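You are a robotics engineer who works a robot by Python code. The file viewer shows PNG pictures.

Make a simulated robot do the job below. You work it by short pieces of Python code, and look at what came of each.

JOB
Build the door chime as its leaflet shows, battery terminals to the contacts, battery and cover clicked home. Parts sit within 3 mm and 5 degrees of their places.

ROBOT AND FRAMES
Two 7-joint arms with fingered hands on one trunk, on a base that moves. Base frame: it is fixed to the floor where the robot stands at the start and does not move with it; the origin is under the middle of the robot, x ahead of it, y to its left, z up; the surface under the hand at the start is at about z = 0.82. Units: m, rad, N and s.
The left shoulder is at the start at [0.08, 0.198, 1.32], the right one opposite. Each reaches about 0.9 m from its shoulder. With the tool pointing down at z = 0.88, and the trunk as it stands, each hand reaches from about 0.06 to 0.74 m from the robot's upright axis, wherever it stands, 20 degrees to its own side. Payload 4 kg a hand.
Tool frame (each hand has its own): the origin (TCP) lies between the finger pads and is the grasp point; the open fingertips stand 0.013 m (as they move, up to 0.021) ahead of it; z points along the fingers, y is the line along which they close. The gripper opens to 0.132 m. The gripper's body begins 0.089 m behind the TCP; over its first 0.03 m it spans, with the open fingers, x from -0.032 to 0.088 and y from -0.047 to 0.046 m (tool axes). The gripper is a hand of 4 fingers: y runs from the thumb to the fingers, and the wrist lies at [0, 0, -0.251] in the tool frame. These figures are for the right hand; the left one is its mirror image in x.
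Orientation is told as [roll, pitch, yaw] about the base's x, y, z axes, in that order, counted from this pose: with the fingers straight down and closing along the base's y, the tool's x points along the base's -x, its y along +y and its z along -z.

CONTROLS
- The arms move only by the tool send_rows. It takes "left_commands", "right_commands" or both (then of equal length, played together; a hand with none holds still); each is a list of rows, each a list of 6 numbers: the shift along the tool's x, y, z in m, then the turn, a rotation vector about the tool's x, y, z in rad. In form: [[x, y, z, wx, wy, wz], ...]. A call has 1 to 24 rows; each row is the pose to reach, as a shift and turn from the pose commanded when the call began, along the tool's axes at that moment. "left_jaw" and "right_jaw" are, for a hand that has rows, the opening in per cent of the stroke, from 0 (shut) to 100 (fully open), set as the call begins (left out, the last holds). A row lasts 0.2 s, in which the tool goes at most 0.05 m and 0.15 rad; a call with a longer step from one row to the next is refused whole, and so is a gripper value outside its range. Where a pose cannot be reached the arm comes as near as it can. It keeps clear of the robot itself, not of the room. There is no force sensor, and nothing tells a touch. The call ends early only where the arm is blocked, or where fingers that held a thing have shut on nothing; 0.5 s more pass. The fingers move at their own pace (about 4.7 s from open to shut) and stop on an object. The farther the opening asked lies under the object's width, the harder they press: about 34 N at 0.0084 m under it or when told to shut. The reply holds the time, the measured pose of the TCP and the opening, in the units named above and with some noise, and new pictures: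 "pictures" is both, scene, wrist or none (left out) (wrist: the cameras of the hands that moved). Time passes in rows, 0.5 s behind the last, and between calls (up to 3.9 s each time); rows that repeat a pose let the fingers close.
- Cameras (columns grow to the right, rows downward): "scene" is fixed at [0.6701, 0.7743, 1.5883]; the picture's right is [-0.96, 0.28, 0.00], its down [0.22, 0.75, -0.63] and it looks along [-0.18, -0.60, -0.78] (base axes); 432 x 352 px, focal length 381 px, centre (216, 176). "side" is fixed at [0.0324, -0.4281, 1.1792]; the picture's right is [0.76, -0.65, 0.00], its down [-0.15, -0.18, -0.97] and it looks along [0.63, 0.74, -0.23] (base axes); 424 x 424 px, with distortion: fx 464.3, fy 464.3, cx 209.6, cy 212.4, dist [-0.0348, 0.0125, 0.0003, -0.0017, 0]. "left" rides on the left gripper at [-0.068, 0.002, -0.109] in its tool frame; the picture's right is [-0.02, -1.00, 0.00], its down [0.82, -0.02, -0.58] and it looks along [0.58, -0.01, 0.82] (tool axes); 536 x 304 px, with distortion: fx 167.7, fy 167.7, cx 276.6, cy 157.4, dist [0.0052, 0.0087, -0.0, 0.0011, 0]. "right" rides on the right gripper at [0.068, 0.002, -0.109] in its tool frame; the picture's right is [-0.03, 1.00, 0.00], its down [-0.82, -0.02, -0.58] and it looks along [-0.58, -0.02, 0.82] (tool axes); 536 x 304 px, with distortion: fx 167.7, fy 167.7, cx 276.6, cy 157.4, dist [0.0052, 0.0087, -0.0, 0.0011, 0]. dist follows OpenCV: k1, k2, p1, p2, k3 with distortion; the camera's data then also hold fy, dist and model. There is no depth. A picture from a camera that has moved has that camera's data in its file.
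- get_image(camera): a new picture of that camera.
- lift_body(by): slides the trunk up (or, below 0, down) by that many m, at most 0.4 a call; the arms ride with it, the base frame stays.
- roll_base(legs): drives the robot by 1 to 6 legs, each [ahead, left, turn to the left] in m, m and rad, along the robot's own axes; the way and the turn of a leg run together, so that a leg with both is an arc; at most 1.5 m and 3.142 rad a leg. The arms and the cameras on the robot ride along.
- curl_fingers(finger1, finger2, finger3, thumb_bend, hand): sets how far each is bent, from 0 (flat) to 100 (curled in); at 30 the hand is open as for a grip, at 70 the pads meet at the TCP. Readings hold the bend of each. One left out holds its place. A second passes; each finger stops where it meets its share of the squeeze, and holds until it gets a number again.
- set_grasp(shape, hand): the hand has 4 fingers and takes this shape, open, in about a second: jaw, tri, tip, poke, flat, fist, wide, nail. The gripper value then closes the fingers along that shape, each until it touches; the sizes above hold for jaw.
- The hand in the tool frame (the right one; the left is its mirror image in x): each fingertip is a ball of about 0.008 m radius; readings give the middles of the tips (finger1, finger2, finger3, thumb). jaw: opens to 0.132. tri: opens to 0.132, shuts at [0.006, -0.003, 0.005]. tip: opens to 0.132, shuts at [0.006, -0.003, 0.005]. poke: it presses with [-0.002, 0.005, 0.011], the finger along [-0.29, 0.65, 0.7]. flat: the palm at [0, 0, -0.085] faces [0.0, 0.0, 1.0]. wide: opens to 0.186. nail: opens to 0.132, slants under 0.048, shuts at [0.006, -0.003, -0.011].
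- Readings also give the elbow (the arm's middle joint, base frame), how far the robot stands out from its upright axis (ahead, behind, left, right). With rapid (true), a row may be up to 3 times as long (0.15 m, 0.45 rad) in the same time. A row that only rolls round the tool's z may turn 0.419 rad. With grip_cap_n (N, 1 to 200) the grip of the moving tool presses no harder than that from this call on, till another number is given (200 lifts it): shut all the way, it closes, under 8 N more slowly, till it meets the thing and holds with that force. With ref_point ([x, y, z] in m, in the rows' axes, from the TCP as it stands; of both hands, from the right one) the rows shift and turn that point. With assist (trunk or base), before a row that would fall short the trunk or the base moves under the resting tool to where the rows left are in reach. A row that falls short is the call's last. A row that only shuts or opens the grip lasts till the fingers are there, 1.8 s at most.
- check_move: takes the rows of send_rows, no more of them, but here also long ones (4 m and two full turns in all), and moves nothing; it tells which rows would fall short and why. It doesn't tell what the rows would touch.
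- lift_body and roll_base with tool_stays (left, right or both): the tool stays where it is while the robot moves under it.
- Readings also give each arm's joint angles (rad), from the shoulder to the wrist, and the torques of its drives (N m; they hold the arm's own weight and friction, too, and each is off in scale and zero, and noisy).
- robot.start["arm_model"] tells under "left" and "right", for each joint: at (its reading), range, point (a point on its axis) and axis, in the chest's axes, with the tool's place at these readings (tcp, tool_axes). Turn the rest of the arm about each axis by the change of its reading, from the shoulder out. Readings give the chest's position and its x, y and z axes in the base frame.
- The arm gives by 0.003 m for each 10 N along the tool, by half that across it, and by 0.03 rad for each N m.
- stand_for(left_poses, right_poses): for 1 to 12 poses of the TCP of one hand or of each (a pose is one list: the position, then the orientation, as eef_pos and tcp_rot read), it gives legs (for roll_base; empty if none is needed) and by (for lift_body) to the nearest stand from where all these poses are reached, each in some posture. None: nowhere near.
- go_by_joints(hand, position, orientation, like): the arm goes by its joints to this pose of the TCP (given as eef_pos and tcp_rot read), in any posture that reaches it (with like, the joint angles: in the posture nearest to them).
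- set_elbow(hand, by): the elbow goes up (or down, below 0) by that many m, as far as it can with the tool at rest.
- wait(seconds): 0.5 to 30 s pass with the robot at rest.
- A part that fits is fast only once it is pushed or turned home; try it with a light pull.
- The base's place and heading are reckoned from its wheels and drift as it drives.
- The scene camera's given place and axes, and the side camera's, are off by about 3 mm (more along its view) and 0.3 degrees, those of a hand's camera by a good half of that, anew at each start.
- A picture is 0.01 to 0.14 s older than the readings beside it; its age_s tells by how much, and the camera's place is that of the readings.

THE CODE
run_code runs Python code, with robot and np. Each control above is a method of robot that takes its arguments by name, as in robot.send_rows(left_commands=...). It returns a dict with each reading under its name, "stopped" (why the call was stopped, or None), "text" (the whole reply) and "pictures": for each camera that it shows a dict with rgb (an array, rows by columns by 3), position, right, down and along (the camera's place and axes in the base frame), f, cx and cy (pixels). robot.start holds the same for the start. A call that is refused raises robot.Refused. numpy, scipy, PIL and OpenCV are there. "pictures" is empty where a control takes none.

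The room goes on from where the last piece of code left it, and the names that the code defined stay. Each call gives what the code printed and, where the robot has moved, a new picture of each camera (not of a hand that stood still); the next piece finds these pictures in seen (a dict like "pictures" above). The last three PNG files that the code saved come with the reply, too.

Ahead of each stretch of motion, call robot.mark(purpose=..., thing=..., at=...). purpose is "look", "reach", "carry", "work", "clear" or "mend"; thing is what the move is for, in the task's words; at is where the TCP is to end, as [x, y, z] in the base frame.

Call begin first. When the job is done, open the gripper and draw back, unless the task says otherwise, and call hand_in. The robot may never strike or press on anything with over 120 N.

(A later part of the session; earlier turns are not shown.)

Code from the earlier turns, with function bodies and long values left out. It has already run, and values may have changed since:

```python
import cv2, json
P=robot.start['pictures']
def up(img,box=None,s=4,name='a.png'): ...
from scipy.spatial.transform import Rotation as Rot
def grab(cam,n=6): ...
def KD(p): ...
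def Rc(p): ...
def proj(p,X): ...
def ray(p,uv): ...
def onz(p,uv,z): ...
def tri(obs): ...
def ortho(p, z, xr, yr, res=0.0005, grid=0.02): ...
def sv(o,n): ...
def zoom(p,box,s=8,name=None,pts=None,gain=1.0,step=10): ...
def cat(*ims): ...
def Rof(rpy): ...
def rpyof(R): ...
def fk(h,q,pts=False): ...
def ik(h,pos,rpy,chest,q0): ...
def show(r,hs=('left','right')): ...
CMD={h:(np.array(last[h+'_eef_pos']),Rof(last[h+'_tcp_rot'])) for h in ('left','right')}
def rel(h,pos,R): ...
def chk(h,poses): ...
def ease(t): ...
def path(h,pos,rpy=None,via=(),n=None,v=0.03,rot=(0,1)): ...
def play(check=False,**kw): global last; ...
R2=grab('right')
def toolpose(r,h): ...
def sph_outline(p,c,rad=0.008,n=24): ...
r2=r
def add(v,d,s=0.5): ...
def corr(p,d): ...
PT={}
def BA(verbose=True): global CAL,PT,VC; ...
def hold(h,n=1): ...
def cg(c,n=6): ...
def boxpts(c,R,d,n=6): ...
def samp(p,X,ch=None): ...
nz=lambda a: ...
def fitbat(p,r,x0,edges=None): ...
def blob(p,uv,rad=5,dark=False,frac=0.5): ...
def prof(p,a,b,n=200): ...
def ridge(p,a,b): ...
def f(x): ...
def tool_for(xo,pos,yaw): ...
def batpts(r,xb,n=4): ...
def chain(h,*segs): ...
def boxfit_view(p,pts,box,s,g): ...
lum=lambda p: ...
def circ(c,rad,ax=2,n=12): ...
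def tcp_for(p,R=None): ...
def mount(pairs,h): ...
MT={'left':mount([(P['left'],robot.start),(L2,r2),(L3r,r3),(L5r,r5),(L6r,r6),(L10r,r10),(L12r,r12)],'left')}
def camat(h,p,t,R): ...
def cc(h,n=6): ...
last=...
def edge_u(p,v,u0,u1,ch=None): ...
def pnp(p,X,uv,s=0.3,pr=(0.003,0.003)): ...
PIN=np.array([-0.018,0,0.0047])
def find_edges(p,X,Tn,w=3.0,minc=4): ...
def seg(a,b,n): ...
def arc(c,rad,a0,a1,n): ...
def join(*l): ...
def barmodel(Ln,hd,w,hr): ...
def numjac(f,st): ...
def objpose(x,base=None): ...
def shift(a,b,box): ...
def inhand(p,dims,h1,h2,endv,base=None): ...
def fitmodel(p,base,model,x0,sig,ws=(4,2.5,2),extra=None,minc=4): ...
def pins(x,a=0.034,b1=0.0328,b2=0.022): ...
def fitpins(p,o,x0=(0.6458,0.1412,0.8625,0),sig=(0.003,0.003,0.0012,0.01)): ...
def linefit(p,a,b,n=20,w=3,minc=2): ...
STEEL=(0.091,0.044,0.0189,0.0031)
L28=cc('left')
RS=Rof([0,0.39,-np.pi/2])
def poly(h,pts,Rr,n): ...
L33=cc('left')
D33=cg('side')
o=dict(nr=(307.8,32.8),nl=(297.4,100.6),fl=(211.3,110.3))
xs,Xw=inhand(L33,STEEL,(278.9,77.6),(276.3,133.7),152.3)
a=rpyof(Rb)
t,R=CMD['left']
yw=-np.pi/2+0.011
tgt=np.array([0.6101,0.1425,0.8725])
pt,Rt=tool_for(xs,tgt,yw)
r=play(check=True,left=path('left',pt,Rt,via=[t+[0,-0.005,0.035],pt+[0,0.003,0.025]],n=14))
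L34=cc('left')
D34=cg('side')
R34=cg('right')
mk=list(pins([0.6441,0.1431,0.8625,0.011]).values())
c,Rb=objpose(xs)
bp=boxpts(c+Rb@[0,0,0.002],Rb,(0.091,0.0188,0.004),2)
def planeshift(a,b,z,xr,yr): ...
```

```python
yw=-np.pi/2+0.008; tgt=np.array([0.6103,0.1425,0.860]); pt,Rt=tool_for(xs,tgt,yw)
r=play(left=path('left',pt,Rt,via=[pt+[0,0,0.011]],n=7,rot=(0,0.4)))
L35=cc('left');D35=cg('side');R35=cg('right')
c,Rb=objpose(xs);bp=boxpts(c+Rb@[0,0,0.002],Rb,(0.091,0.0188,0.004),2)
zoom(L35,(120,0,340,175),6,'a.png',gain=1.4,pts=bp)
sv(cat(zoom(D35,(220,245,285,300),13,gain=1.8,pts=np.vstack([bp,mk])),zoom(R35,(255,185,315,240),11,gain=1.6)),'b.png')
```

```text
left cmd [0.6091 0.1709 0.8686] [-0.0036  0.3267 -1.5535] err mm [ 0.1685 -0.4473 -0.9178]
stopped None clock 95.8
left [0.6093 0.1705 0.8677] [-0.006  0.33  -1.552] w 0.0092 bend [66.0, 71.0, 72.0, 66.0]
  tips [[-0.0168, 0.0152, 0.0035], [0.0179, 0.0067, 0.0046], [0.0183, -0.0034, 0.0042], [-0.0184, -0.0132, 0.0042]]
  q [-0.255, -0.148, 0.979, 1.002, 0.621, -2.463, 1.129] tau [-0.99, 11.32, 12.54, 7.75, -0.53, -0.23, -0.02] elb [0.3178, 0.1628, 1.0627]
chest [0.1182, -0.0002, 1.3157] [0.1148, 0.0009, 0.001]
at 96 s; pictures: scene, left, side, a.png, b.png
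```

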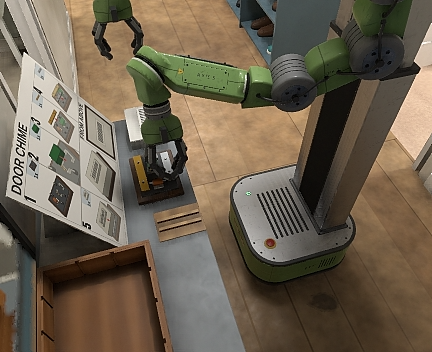

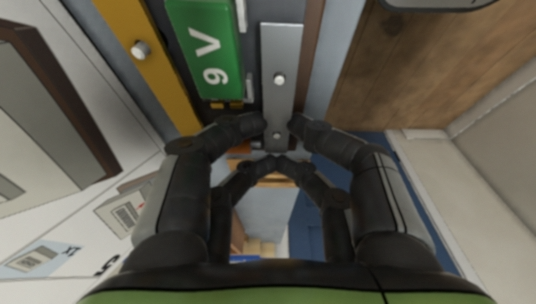

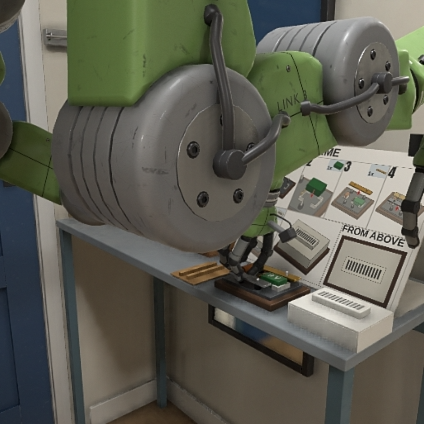

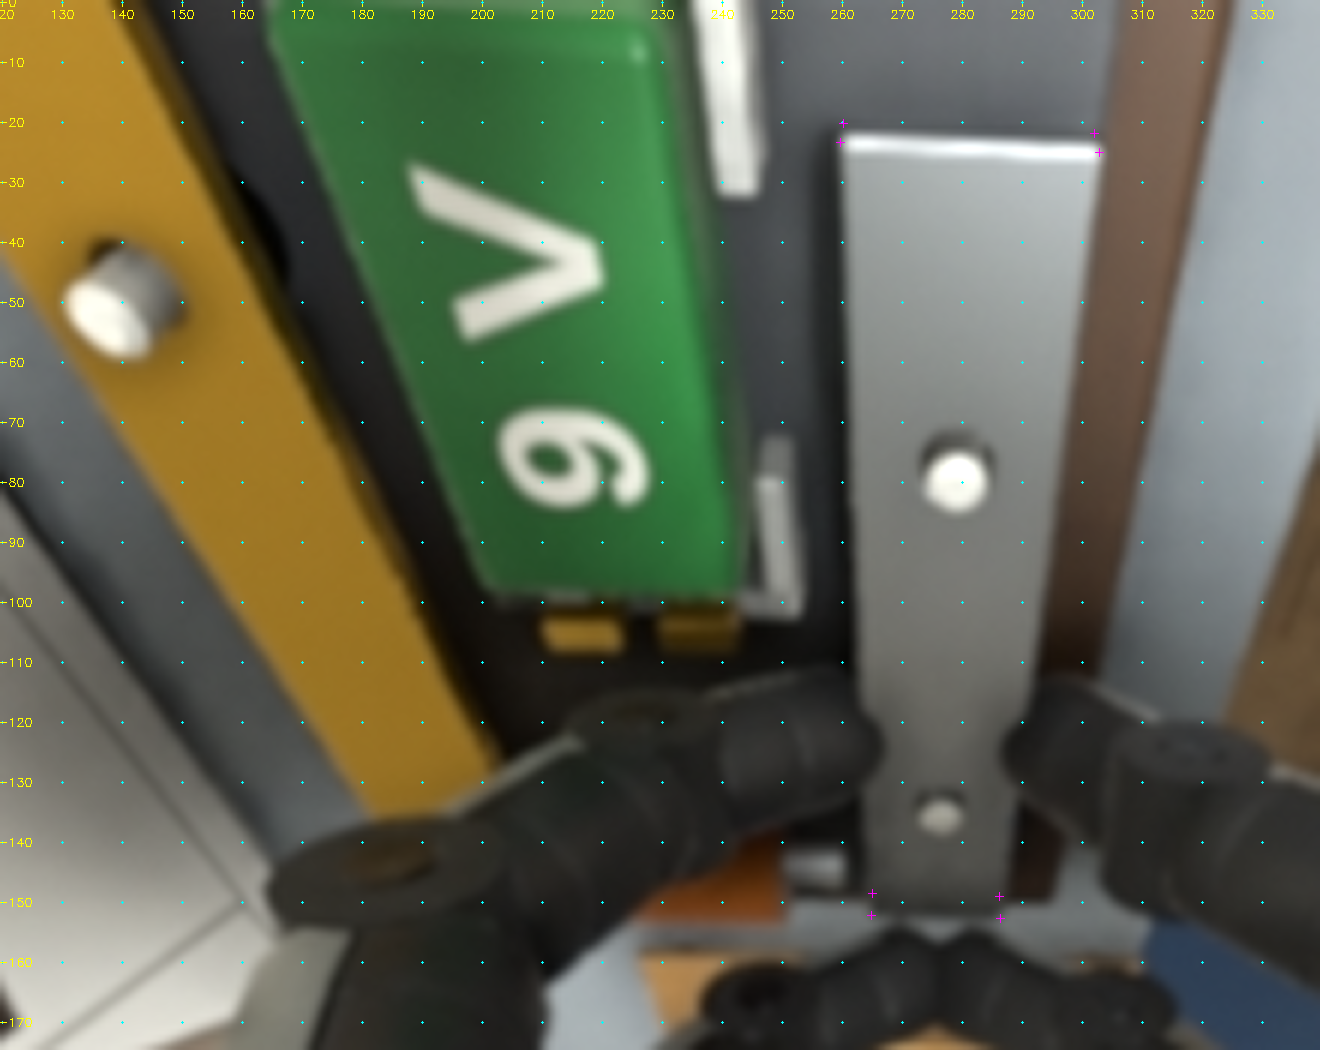

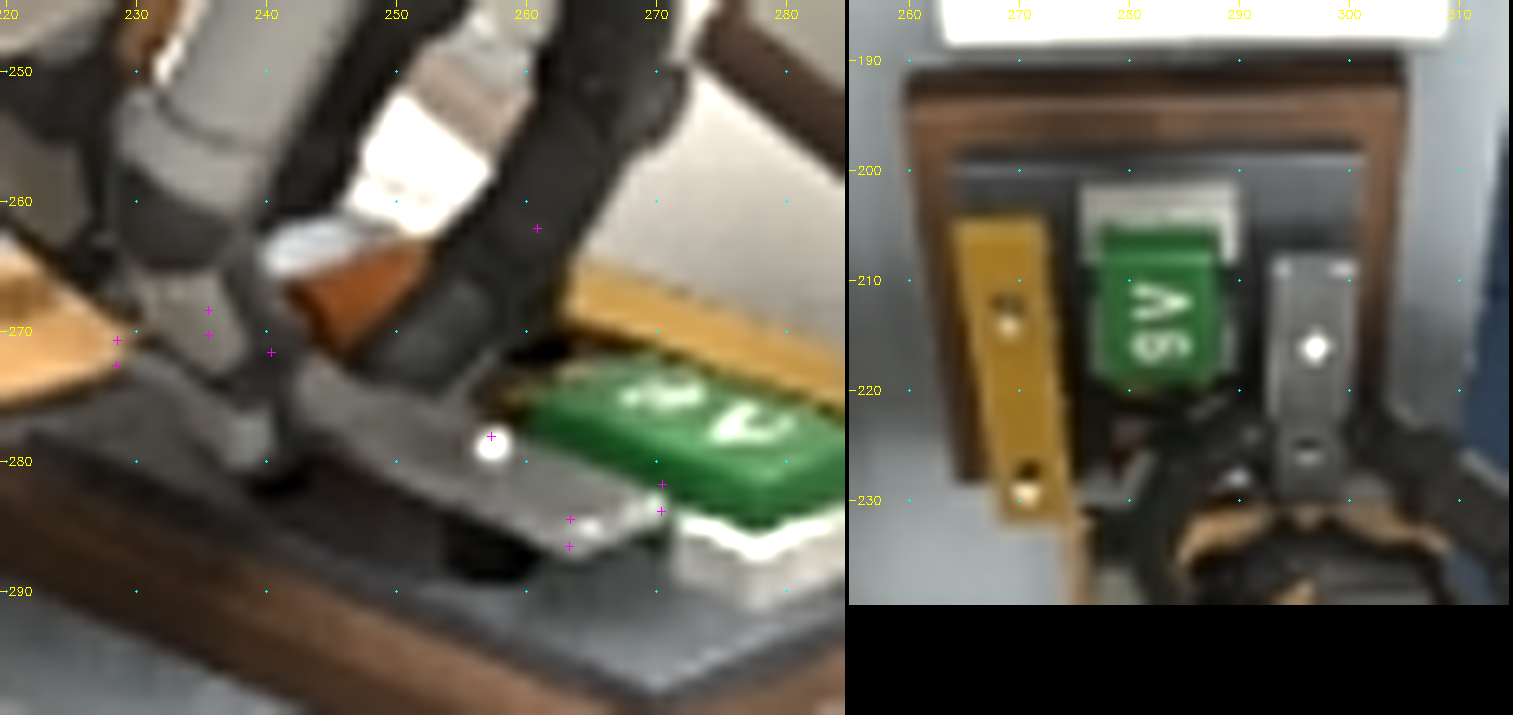

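```python
t,R=CMD['left']; pin=t+R@PIN; R2_=Rof([0,0.55,-1.5535])
r=play(check=True,left=path('left',tcp_for(pin+[0,0,-0.004],R2_),R2_,n=5))
L36=cc('left')
if r['stopped'] is None:
    robot.mark(purpose='clear',thing='steel chime bar',at=[0.56,0.40,0.98])
    r=play(left=hold('left',1),left_jaw=21)
L37=cc('left');D37=cg('side');R37=cg('right')
sv(cat(zoom(L36,(180,0,320,175),5,gain=1.5),zoom(L37,(180,0,320,175),5,gain=1.5)),'a.png')
bp=boxpts([0.6105,0.1425,0.853],np.eye(3),(0.0188,0.091,0.004),2)
sv(cat(zoom(D37,(220,245,285,300),13,gain=1.8,pts=np.vstack([bp,mk])),zoom(R37,(255,185,315,240),11,gain=1.6)),'b.png')
```

```text
left cmd [0.6092 0.1683 0.8678] [ 0.      0.55   -1.5535] err mm [-0.1603 -0.3962  0.3943]
stopped None clock 97.1
left [0.609  0.1679 0.8682] [ 0.001  0.551 -1.556] w 0.0093 bend [66.0, 71.0, 72.0, 66.0]
  tips [[-0.0168, 0.0152, 0.0035], [0.0179, 0.0067, 0.0046], [0.0183, -0.0034, 0.0042], [-0.0184, -0.0132, 0.0042]]
  q [-0.37, -0.073, 0.913, 0.916, 0.431, -2.491, 1.211] tau [-0.64, 11.34, 12.25, 7.86, -0.76, -0.19, -0.01] elb [0.3234, 0.1489, 1.0656]
chest [0.1179, -0.0005, 1.3157] [0.1147, 0.0009, 0.001]
left cmd [0.6092 0.1683 0.8678] [ 0.      0.55   -1.5535] err mm [-0.8603 -0.2962  0.2943]
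stopped None clock 98.6
left [0.6083 0.168  0.8681] [ 0.003  0.551 -1.556] w 0.0277 bend [62.0, 62.0, 62.0, 61.0]
  tips [[-0.0177, 0.0224, 0.0054], [0.0179, 0.0215, 0.0053], [0.0188, -0.0213, 0.0044], [-0.0178, -0.0208, 0.0054]]
  q [-0.37, -0.075, 0.911, 0.92, 0.429, -2.487, 1.211] tau [-0.63, 11.29, 12.16, 7.26, -0.67, -0.48, 0.01] elb [0.3186, 0.1506, 1.0605]
chest [0.1181, -0.0003, 1.3157] [0.1148, 0.0009, 0.001]
at 99 s; pictures: scene, left, side, a.png, b.png
```

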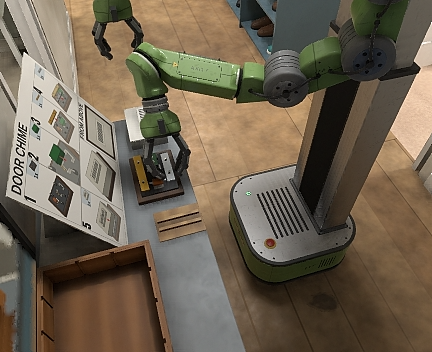

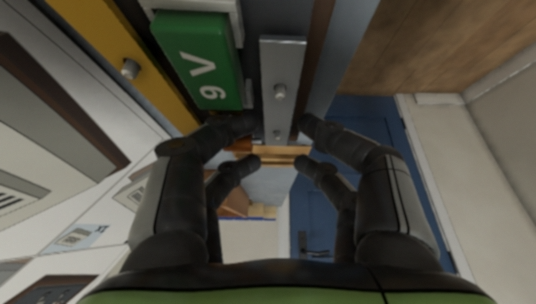

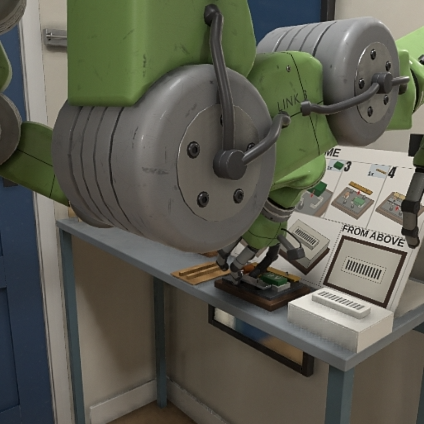

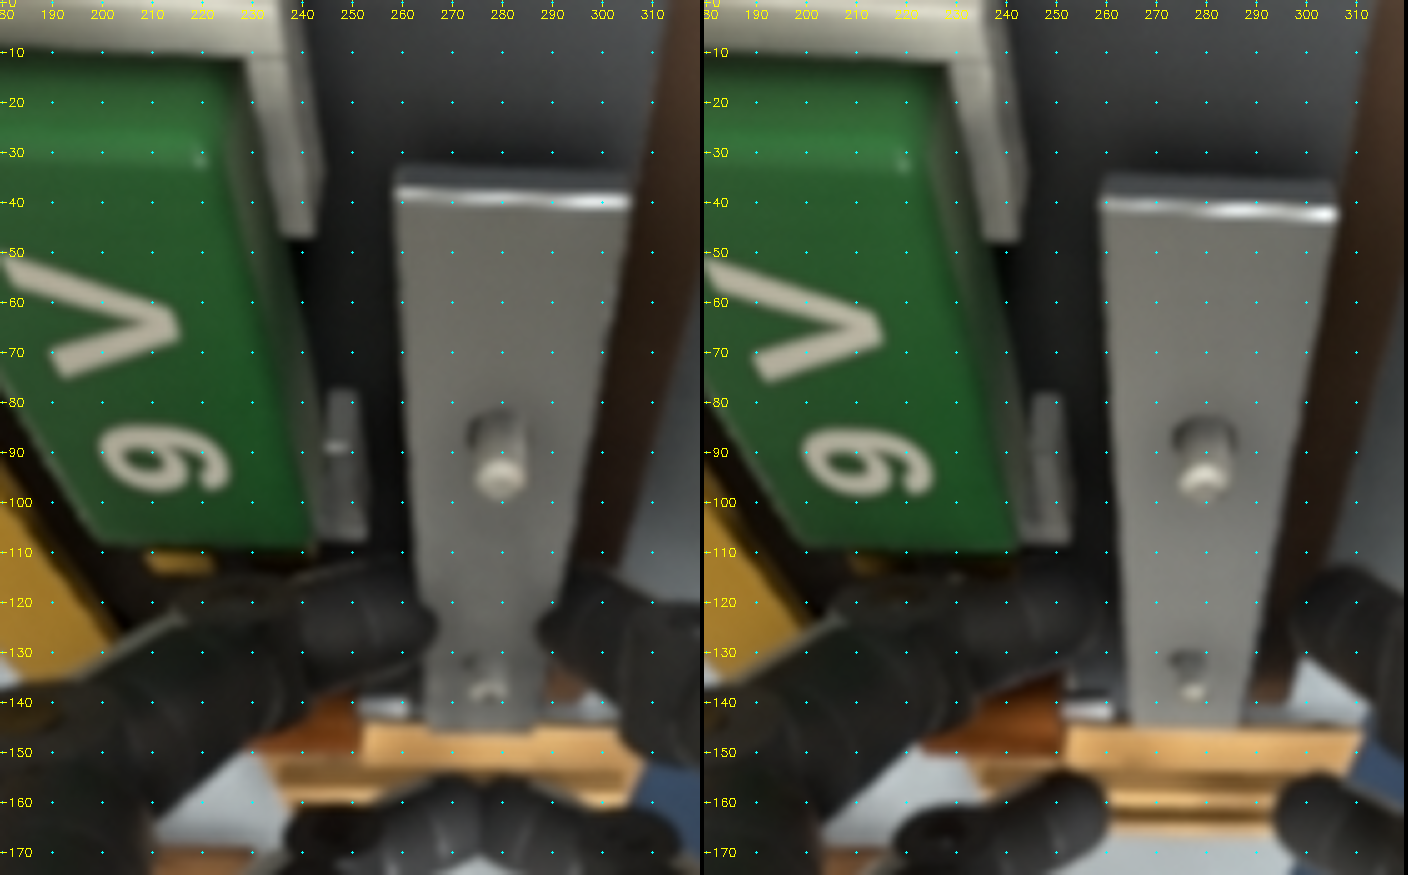

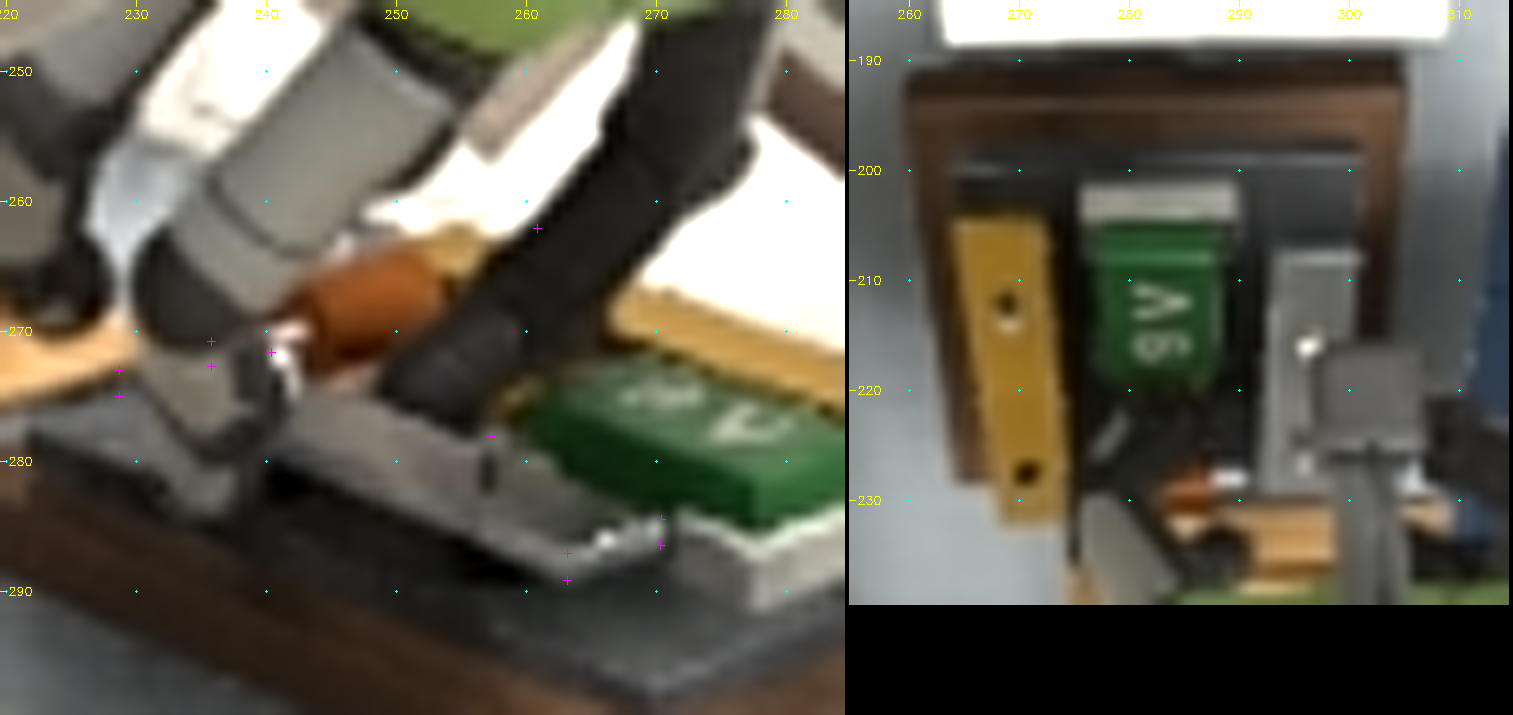

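```python
MT['right']=mount([(P['right'],robot.start),(R2,r2),(grab('right',1),last)],'right'); print(MT['right'])
MT['right']=(np.array([0.0682,0.002,-0.1093]),MT['right'][1])
print('right now',last['right_eef_pos'],last['right_tcp_rot'],CMD['right'][0])
robot.mark(purpose='reach',thing='cover',at=[0.6382,-0.040,0.846])
t,R=CMD['left']; n=18
lp=path('left',[0.52,0.42,0.96],[0,0.1,-np.pi/2],via=[t+[0,-0.004,0.075],t+[0,0.01,0.085]],n=n,rot=(0.2,1))
rp=hold('right',3)+path('right',[0.6382,-0.040,0.895],[0,0,np.pi/2],via=[[0.64,-0.05,0.975]],n=n-3)
r=play(check=True,left=lp,right=rp,right_jaw=92); r38=r
R38r=grab('right');R38=camat('right',R38r,*CMD['right']);D38=cg('side');S38=cg('scene')
cvp=[PT[k] for k in PT if k[:3] in('cov','rid')]
t,R=CMD['right']
zoom(R38,(150,15,400,250),5,'a.png',gain=1.1,pts=np.vstack([cvp,mk]+[sph_outline(R38,t+R@np.array(f),n=12) for f in r['right_fingertips']]))
bp=np.vstack([boxpts([0.6105,0.1425,0.853],np.eye(3),(0.0188,0.091,0.004),2),boxpts([0.6785,0.1428,0.853],np.eye(3),(0.0188,0.1146,0.004),2)])
sv(cat(zoom(D38,(210,245,315,315),9,gain=1.6,pts=bp),zoom(S38,(120,140,195,215),9,gain=1.2)),'b.png')
```

```text
(array([ 0.0681,  0.0008, -0.1092]), array([[-0.0249,  0.9997,  0.0014],
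       [-0.8167, -0.0195, -0.5767],
       [-0.5765, -0.0155,  0.817 ]]))
right now [0.6537, -0.1732, 1.0016] [0.002, -0.006, 1.57] [ 0.655 -0.17   1.   ]
left cmd [0.52 0.42 0.96] [ 0.      0.1    -1.5708] err mm [-0.3 -0.1 -0.7]
right cmd [ 0.6382 -0.04    0.895 ] [0.     0.     1.5708] err mm [-1.2 -2.4  2.6]
stopped None clock 103.2
left [0.5197 0.4199 0.9593] [ 0.006  0.099 -1.567] w 0.0278 bend [62.0, 62.0, 62.0, 61.0]
  tips [[-0.0177, 0.0224, 0.0054], [0.0182, 0.0224, 0.0055], [0.0186, -0.022, 0.0053], [-0.0178, -0.0208, 0.0054]]
  q [0.548, -0.41, 1.384, 1.103, 1.068, -2.712, 0.574] tau [-0.63, 8.7, 12.51, 7.18, -0.17, -0.09, 0.02] elb [0.2704, 0.2457, 1.0939]
right [ 0.637  -0.0424  0.8976] [ 0.001 -0.001  1.571] w 0.1203 bend [33.0, 33.0, 33.0, 34.0]
  tips [[0.019, 0.0694, 0.005], [-0.0183, 0.0693, 0.0051], [-0.0186, -0.0693, 0.0046], [0.0177, -0.0694, 0.005]]
  q [-0.339, -0.04, 1.206, 0.642, 2.32, 2.274, -0.483] tau [0.1, 12.91, 12.44, 7.05, 0.04, 0.06, -0.02] elb [0.345, -0.1428, 1.1132]
chest [0.1162, 0.0, 1.3138] [0.1148, 0.0009, 0.001]
at 103 s; pictures: scene, right, left, side, a.png, b.png
```

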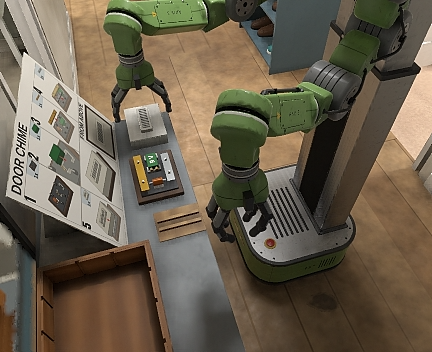

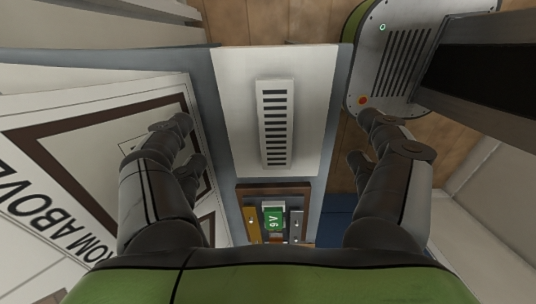

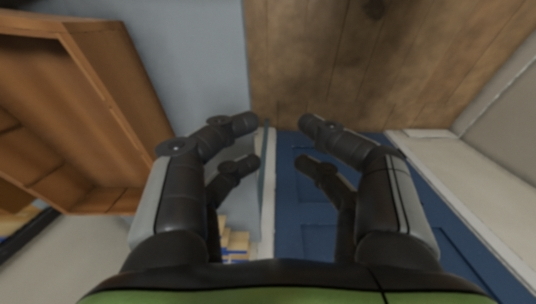

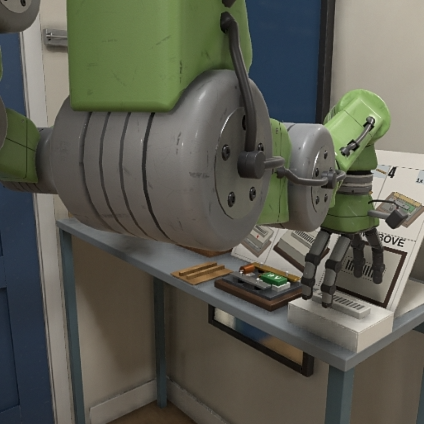

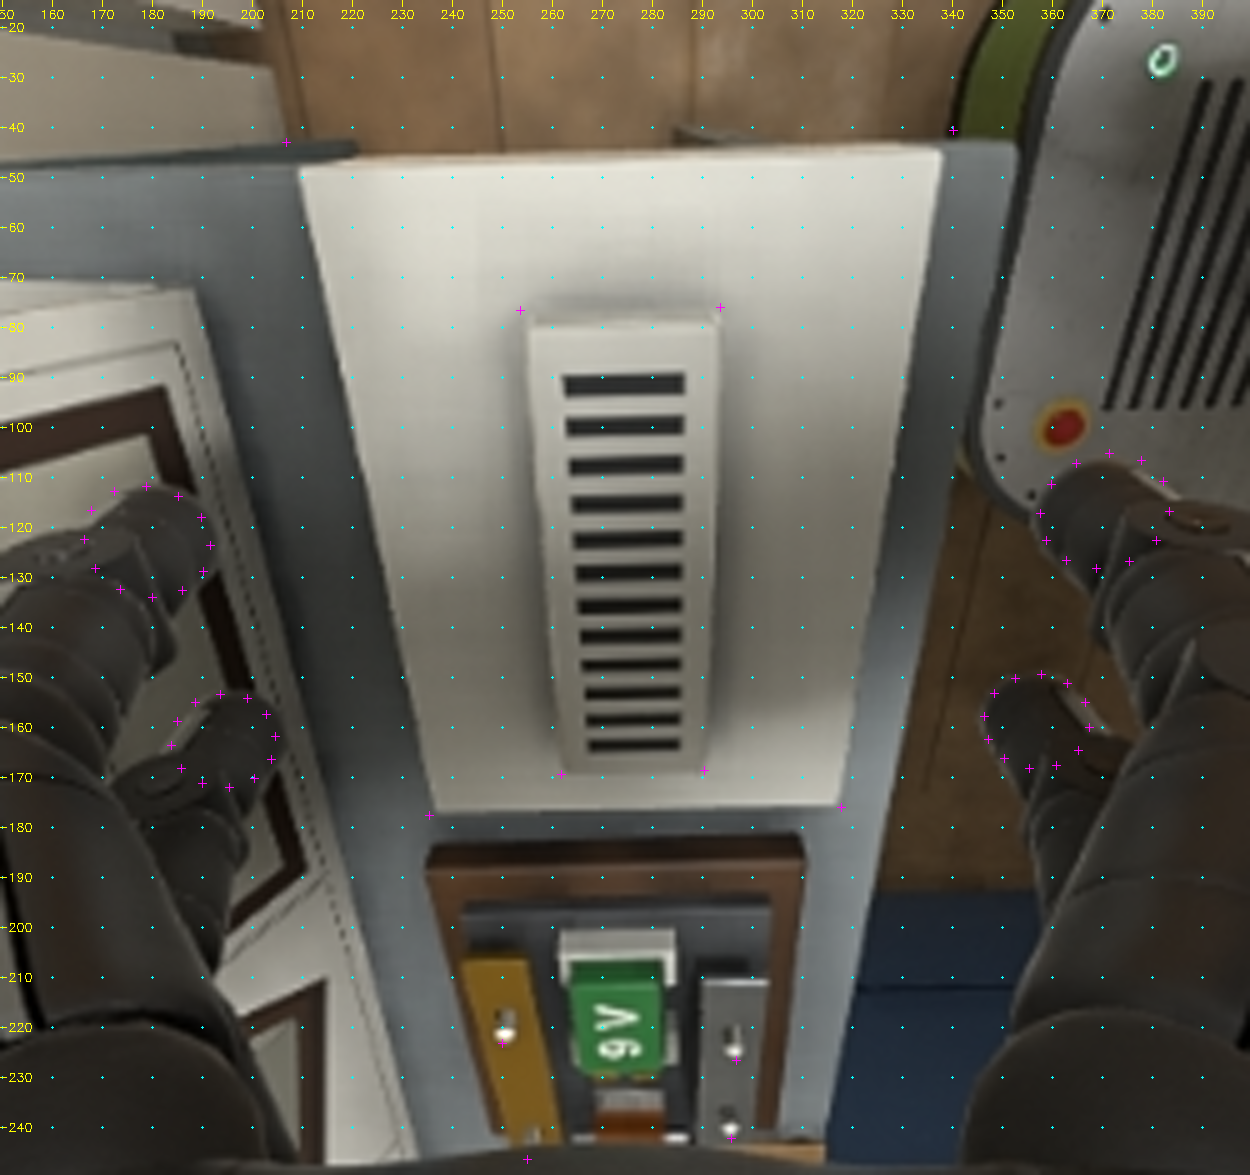

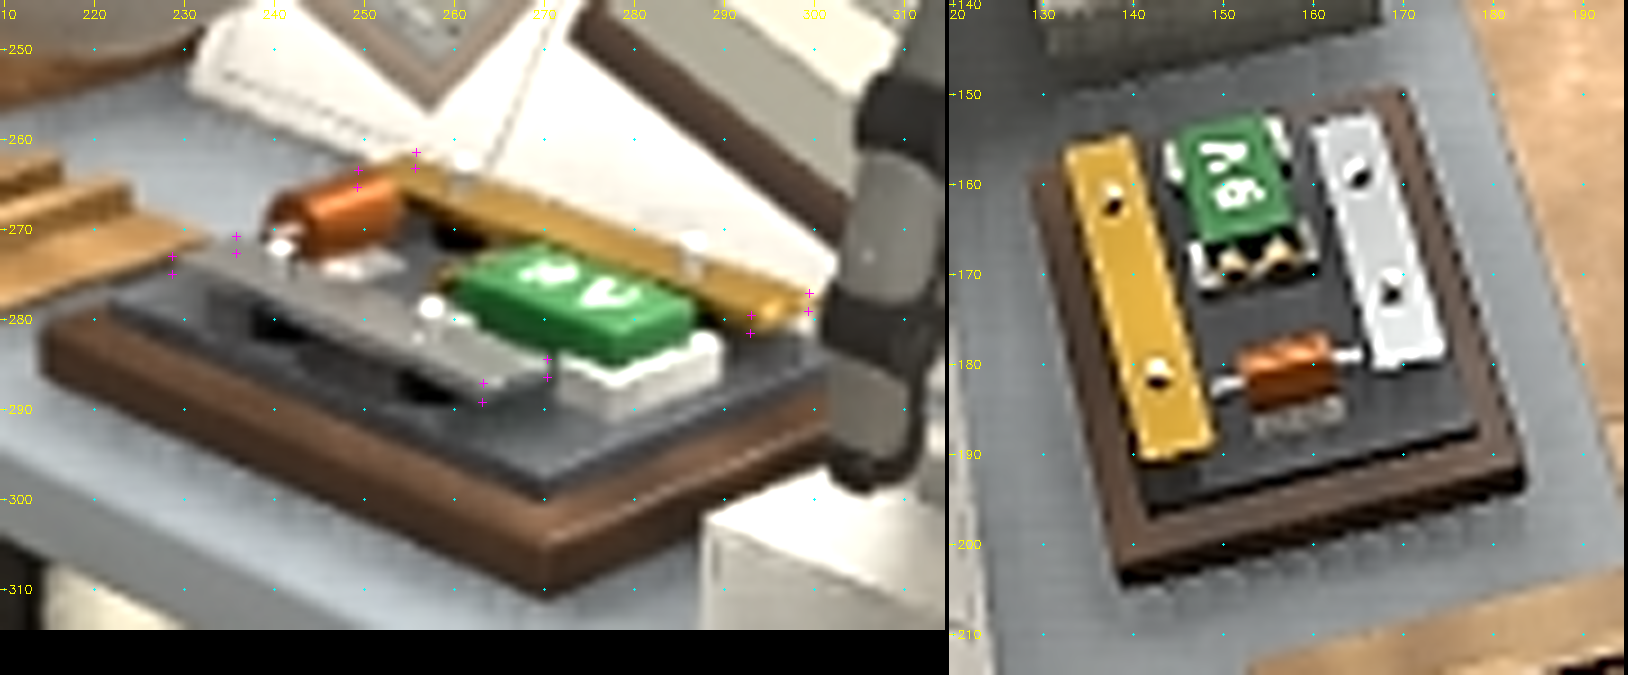

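```python
CMD['right']=(CMD['right'][0]+np.array([-0.0011,-0.0023,0.0023]),CMD['right'][1])
R38=camat('right',R38r,*CMD['right'])
def rect(Ln,w,z=0,n=14,m=0.003):
    return join(seg([-Ln/2+m,w/2,z],[Ln/2-m,w/2,z],n),seg([-Ln/2+m,-w/2,z],[Ln/2-m,-w/2,z],n),seg([Ln/2,-w/2+m,z],[Ln/2,w/2-m,z],n),seg([-Ln/2,-w/2+m,z],[-Ln/2,w/2-m,z],n))
RR=Rof([0,0,np.pi/2]); b=(np.array([0.6382,-0.0374,0.854]),RR)
x,e,Xw=fitmodel(R38,b,lambda Ln,w:rect(Ln,w),[0,0,0,0,0,0,0.1335,0.0993],[.003,.003,.0007,.003,.003,.02,.002,.002]); c,Rb=objpose(x,b); print(c,rpyof(Rb),x[6:],e)
print([onz(R38,uv,0.8655) for uv in ((255.3,79.8),(293.5,79),(262.7,168.8),(290,168.4))])
print('base',[onz(R38,uv,0.8345) for uv in ((234.7,188.2),(310.8,186.8))],'plate',[onz(R38,uv,0.842) for uv in ((241.5,197.3),(303.7,196.2))])
zoom(R38,(190,30,360,250),5,'a.png',gain=1.1,pts=Xw)
```

```text
[ 0.6366 -0.0382  0.8539] [-0.0004  0.0004  1.5677] [0.1334 0.0986] 0.08047047886836635
[array([ 0.6511, -0.0831,  0.8655]), array([ 0.6212, -0.0829,  0.8655]), array([0.6517, 0.0067, 0.8655]), array([0.6218, 0.0069, 0.8655])]
base [array([0.6989, 0.0674, 0.8345]), array([0.5883, 0.0672, 0.8345])] plate [array([0.6893, 0.0786, 0.842 ]), array([0.5988, 0.0784, 0.842 ])]
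at 103 s; pictures: a.png
```

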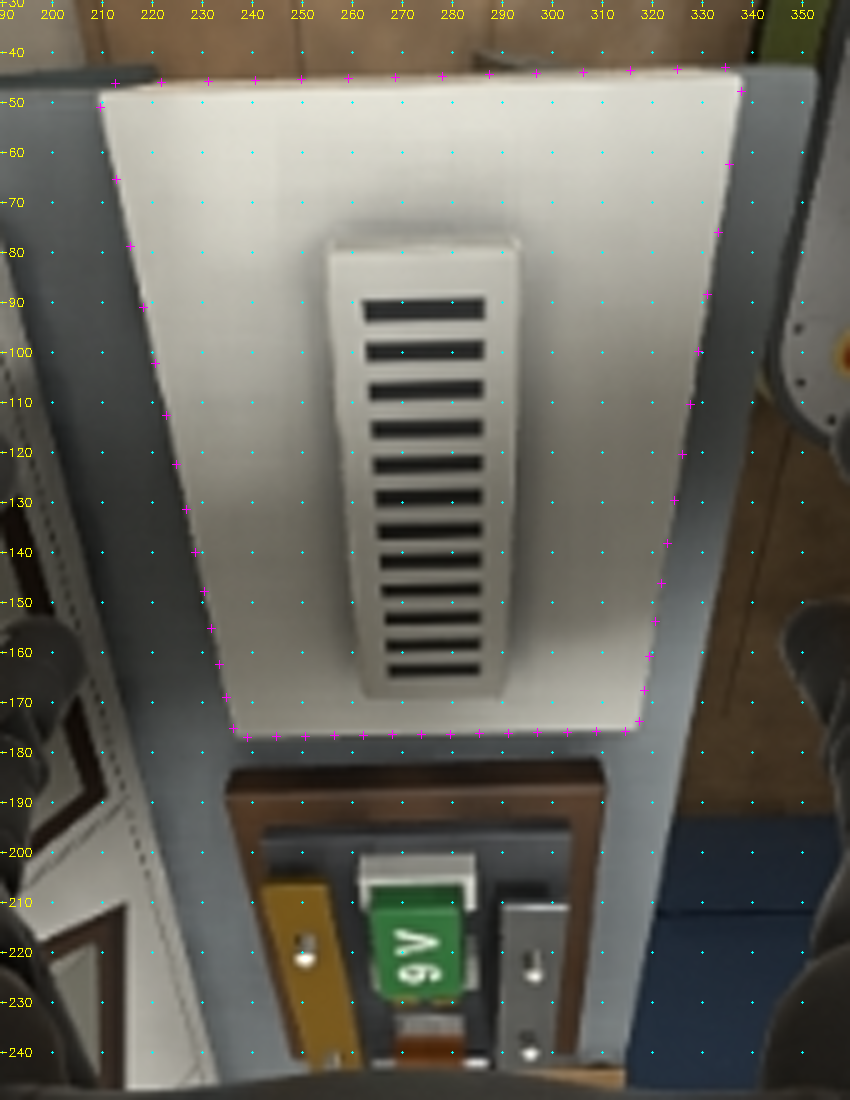

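```python
robot.mark(purpose='reach',thing='cover',at=[0.6366,-0.0415,0.8465])
r=play(check=True,right=path('right',[0.6366,-0.0415,0.8465],[0,0,1.568],n=6),right_jaw=86)
R39=cc('right')
if r['stopped'] is None and abs(r['right_eef_pos'][2]-0.8465)<0.0025:
    r=play(right=hold('right',1),right_jaw=0,grip_cap_n=32)
R40=cc('right')
sv(cat(zoom(R39,(150,15,400,270),3,gain=1.2),zoom(R40,(150,15,400,270),3,gain=1.2)),'a.png')
for p in (R39,R40):
    x,e,Xw=fitmodel(p,(np.array([0.6366,-0.038,0.854]),RR),lambda:rect(0.1332,0.0986),np.zeros(6),[.003,.003,.002,.02,.02,.02]); c,Rb=objpose(x,(np.array([0.6366,-0.038,0.854]),RR)); print(c,rpyof(Rb),e)
```

```text
right cmd [ 0.6366 -0.0415  0.8465] [0.    0.    1.568] err mm [-1.3  0.4 -0.8]
stopped None clock 104.8
right [ 0.6353 -0.0411  0.8457] [ 0.003 -0.001  1.571] w 0.1138 bend [36.0, 36.0, 36.0, 36.0]
  tips [[0.0182, 0.0641, 0.0055], [-0.0175, 0.0646, 0.0059], [-0.0181, -0.0649, 0.0062], [0.0184, -0.0651, 0.0049]]
  q [-0.34, -0.017, 1.054, 0.677, 2.414, 2.122, -0.387] tau [0.52, 14.11, 11.75, 6.58, 0.09, -0.08, 0.06] elb [0.3452, -0.1444, 1.0889]
chest [0.1162, 0.0, 1.3138] [0.1148, 0.0009, 0.001]
right cmd [ 0.6366 -0.0415  0.8465] [0.    0.    1.568] err mm [-1.1  0.5 -0.8]
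stopped None clock 106.5
right [ 0.6355 -0.041   0.8457] [ 0.001 -0.001  1.571] w 0.0905 bend [42.0, 42.0, 42.0, 43.0]
  tips [[0.0183, 0.055, 0.0052], [-0.0178, 0.0558, 0.0047], [-0.0178, -0.0541, 0.005], [0.019, -0.0536, 0.0053]]
  q [-0.342, -0.019, 1.054, 0.679, 2.414, 2.121, -0.387] tau [-0.3, 13.0, 12.43, 6.27, -0.06, 0.11, -0.1] elb [0.3452, -0.1444, 1.0889]
chest [0.1164, 0.0, 1.3138] [0.1148, 0.0009, 0.001]
[ 0.637  -0.0385  0.8538] [-0.0007 -0.0033  1.5668] 0.08428431656107857
[ 0.6358 -0.0386  0.8538] [ 0.0031 -0.003   1.57  ] 0.13223120534452892
at 106 s; pictures: scene, right, side, a.png
```

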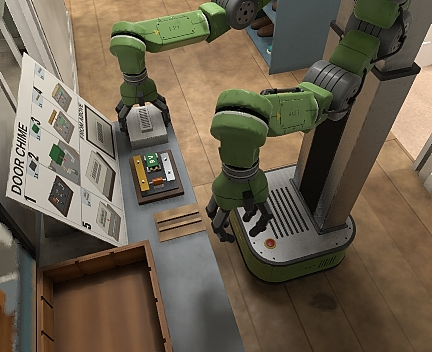

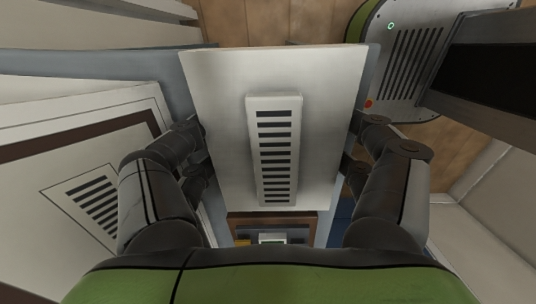

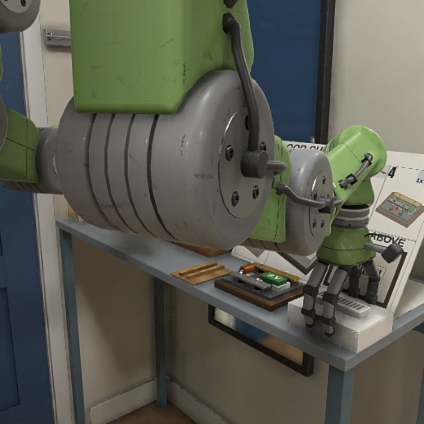

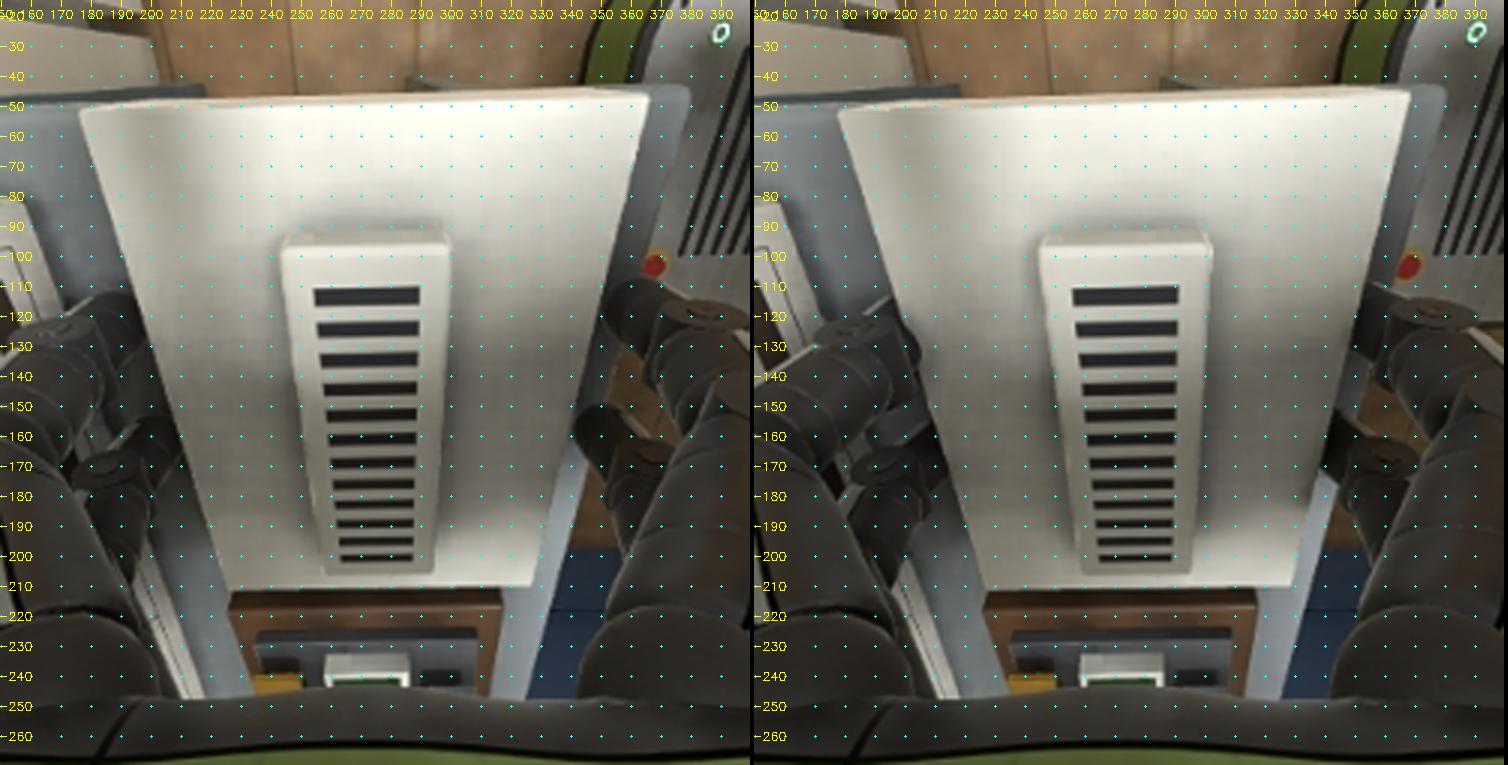

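```python
def cover_inhand(p,x0):
    x,e,Xw=fitmodel(p,CMD['right'],lambda:rect(0.1332,0.0986),x0,[.003,.003,.002,.02,.02,.02],ws=(3,2,1.5)); c,Rb=objpose(x,CMD['right']); print('cover',c,rpyof(Rb),e,'in hand',x); return x,Xw
t,R=CMD['right']; xc=np.r_[R.T@(c-t),Rot.from_matrix(R.T@Rof([0,0,1.570])).as_rotvec()]
pt,Rt=tool_for(xc,[0.6437,0.1416,0.903],np.pi/2+0.006); print(pt,rpyof(Rt))
robot.mark(purpose='carry',thing='cover',at=(pt-[0,0,0.0345]).tolist())
r=play(check=True,right=path('right',pt,Rt,via=[t+[0,0,0.085],t+[0,0.0,0.075],pt+[0,0,0.025]],n=17)); r41=r
R41=cc('right');D41=cg('side');S41=cg('scene')
xc2,Xw=cover_inhand(R41,xc)
def basepts(cx,cy,yaw):
    Rz=Rot.from_euler('z',yaw).as_matrix(); return np.vstack([boxpts([cx,cy,0.8275],Rz,(0.112,0.1465,0.014),2),boxpts([cx,cy,0.8383],Rz,(0.0913,0.1257,0.0076),2)])
zoom(R41,(150,10,400,130),6,'a.png',gain=1.2,pts=basepts(0.6437,0.1416,0.006))
sv(cat(zoom(D41,(205,225,320,320),8,gain=1.4),zoom(S41,(115,120,200,215),8,gain=1.2)),'b.png')
```

```text
[0.6445 0.1387 0.8957] [0.     0.     1.5748]
right cmd [0.6445 0.1387 0.8957] [0.     0.     1.5748] err mm [-0.0796  2.3152 -0.5634]
stopped None clock 110.1
right [0.6444 0.141  0.8951] [ 0.003 -0.001  1.571] w 0.0898 bend [42.0, 42.0, 42.0, 43.0]
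  tips [[0.0183, 0.055, 0.0052], [-0.0178, 0.0558, 0.0047], [-0.0178, -0.0541, 0.005], [0.019, -0.0536, 0.0053]]
  q [-0.644, 0.517, 0.693, 0.496, 2.419, 2.112, -0.079] tau [-0.04, 18.56, 12.86, 6.77, 0.17, -0.02, 0.11] elb [0.3974, -0.047, 1.1429]
chest [0.1187, 0.0016, 1.3138] [0.1148, 0.0009, 0.001]
cover [0.6436 0.1416 0.903 ] [ 0.002  -0.0047  1.5771] 0.11495446564905629 in hand [-0.0029  0.0009 -0.0073 -0.002  -0.0047 -0.0023]
at 110 s; pictures: scene, right, side, a.png, b.png
```

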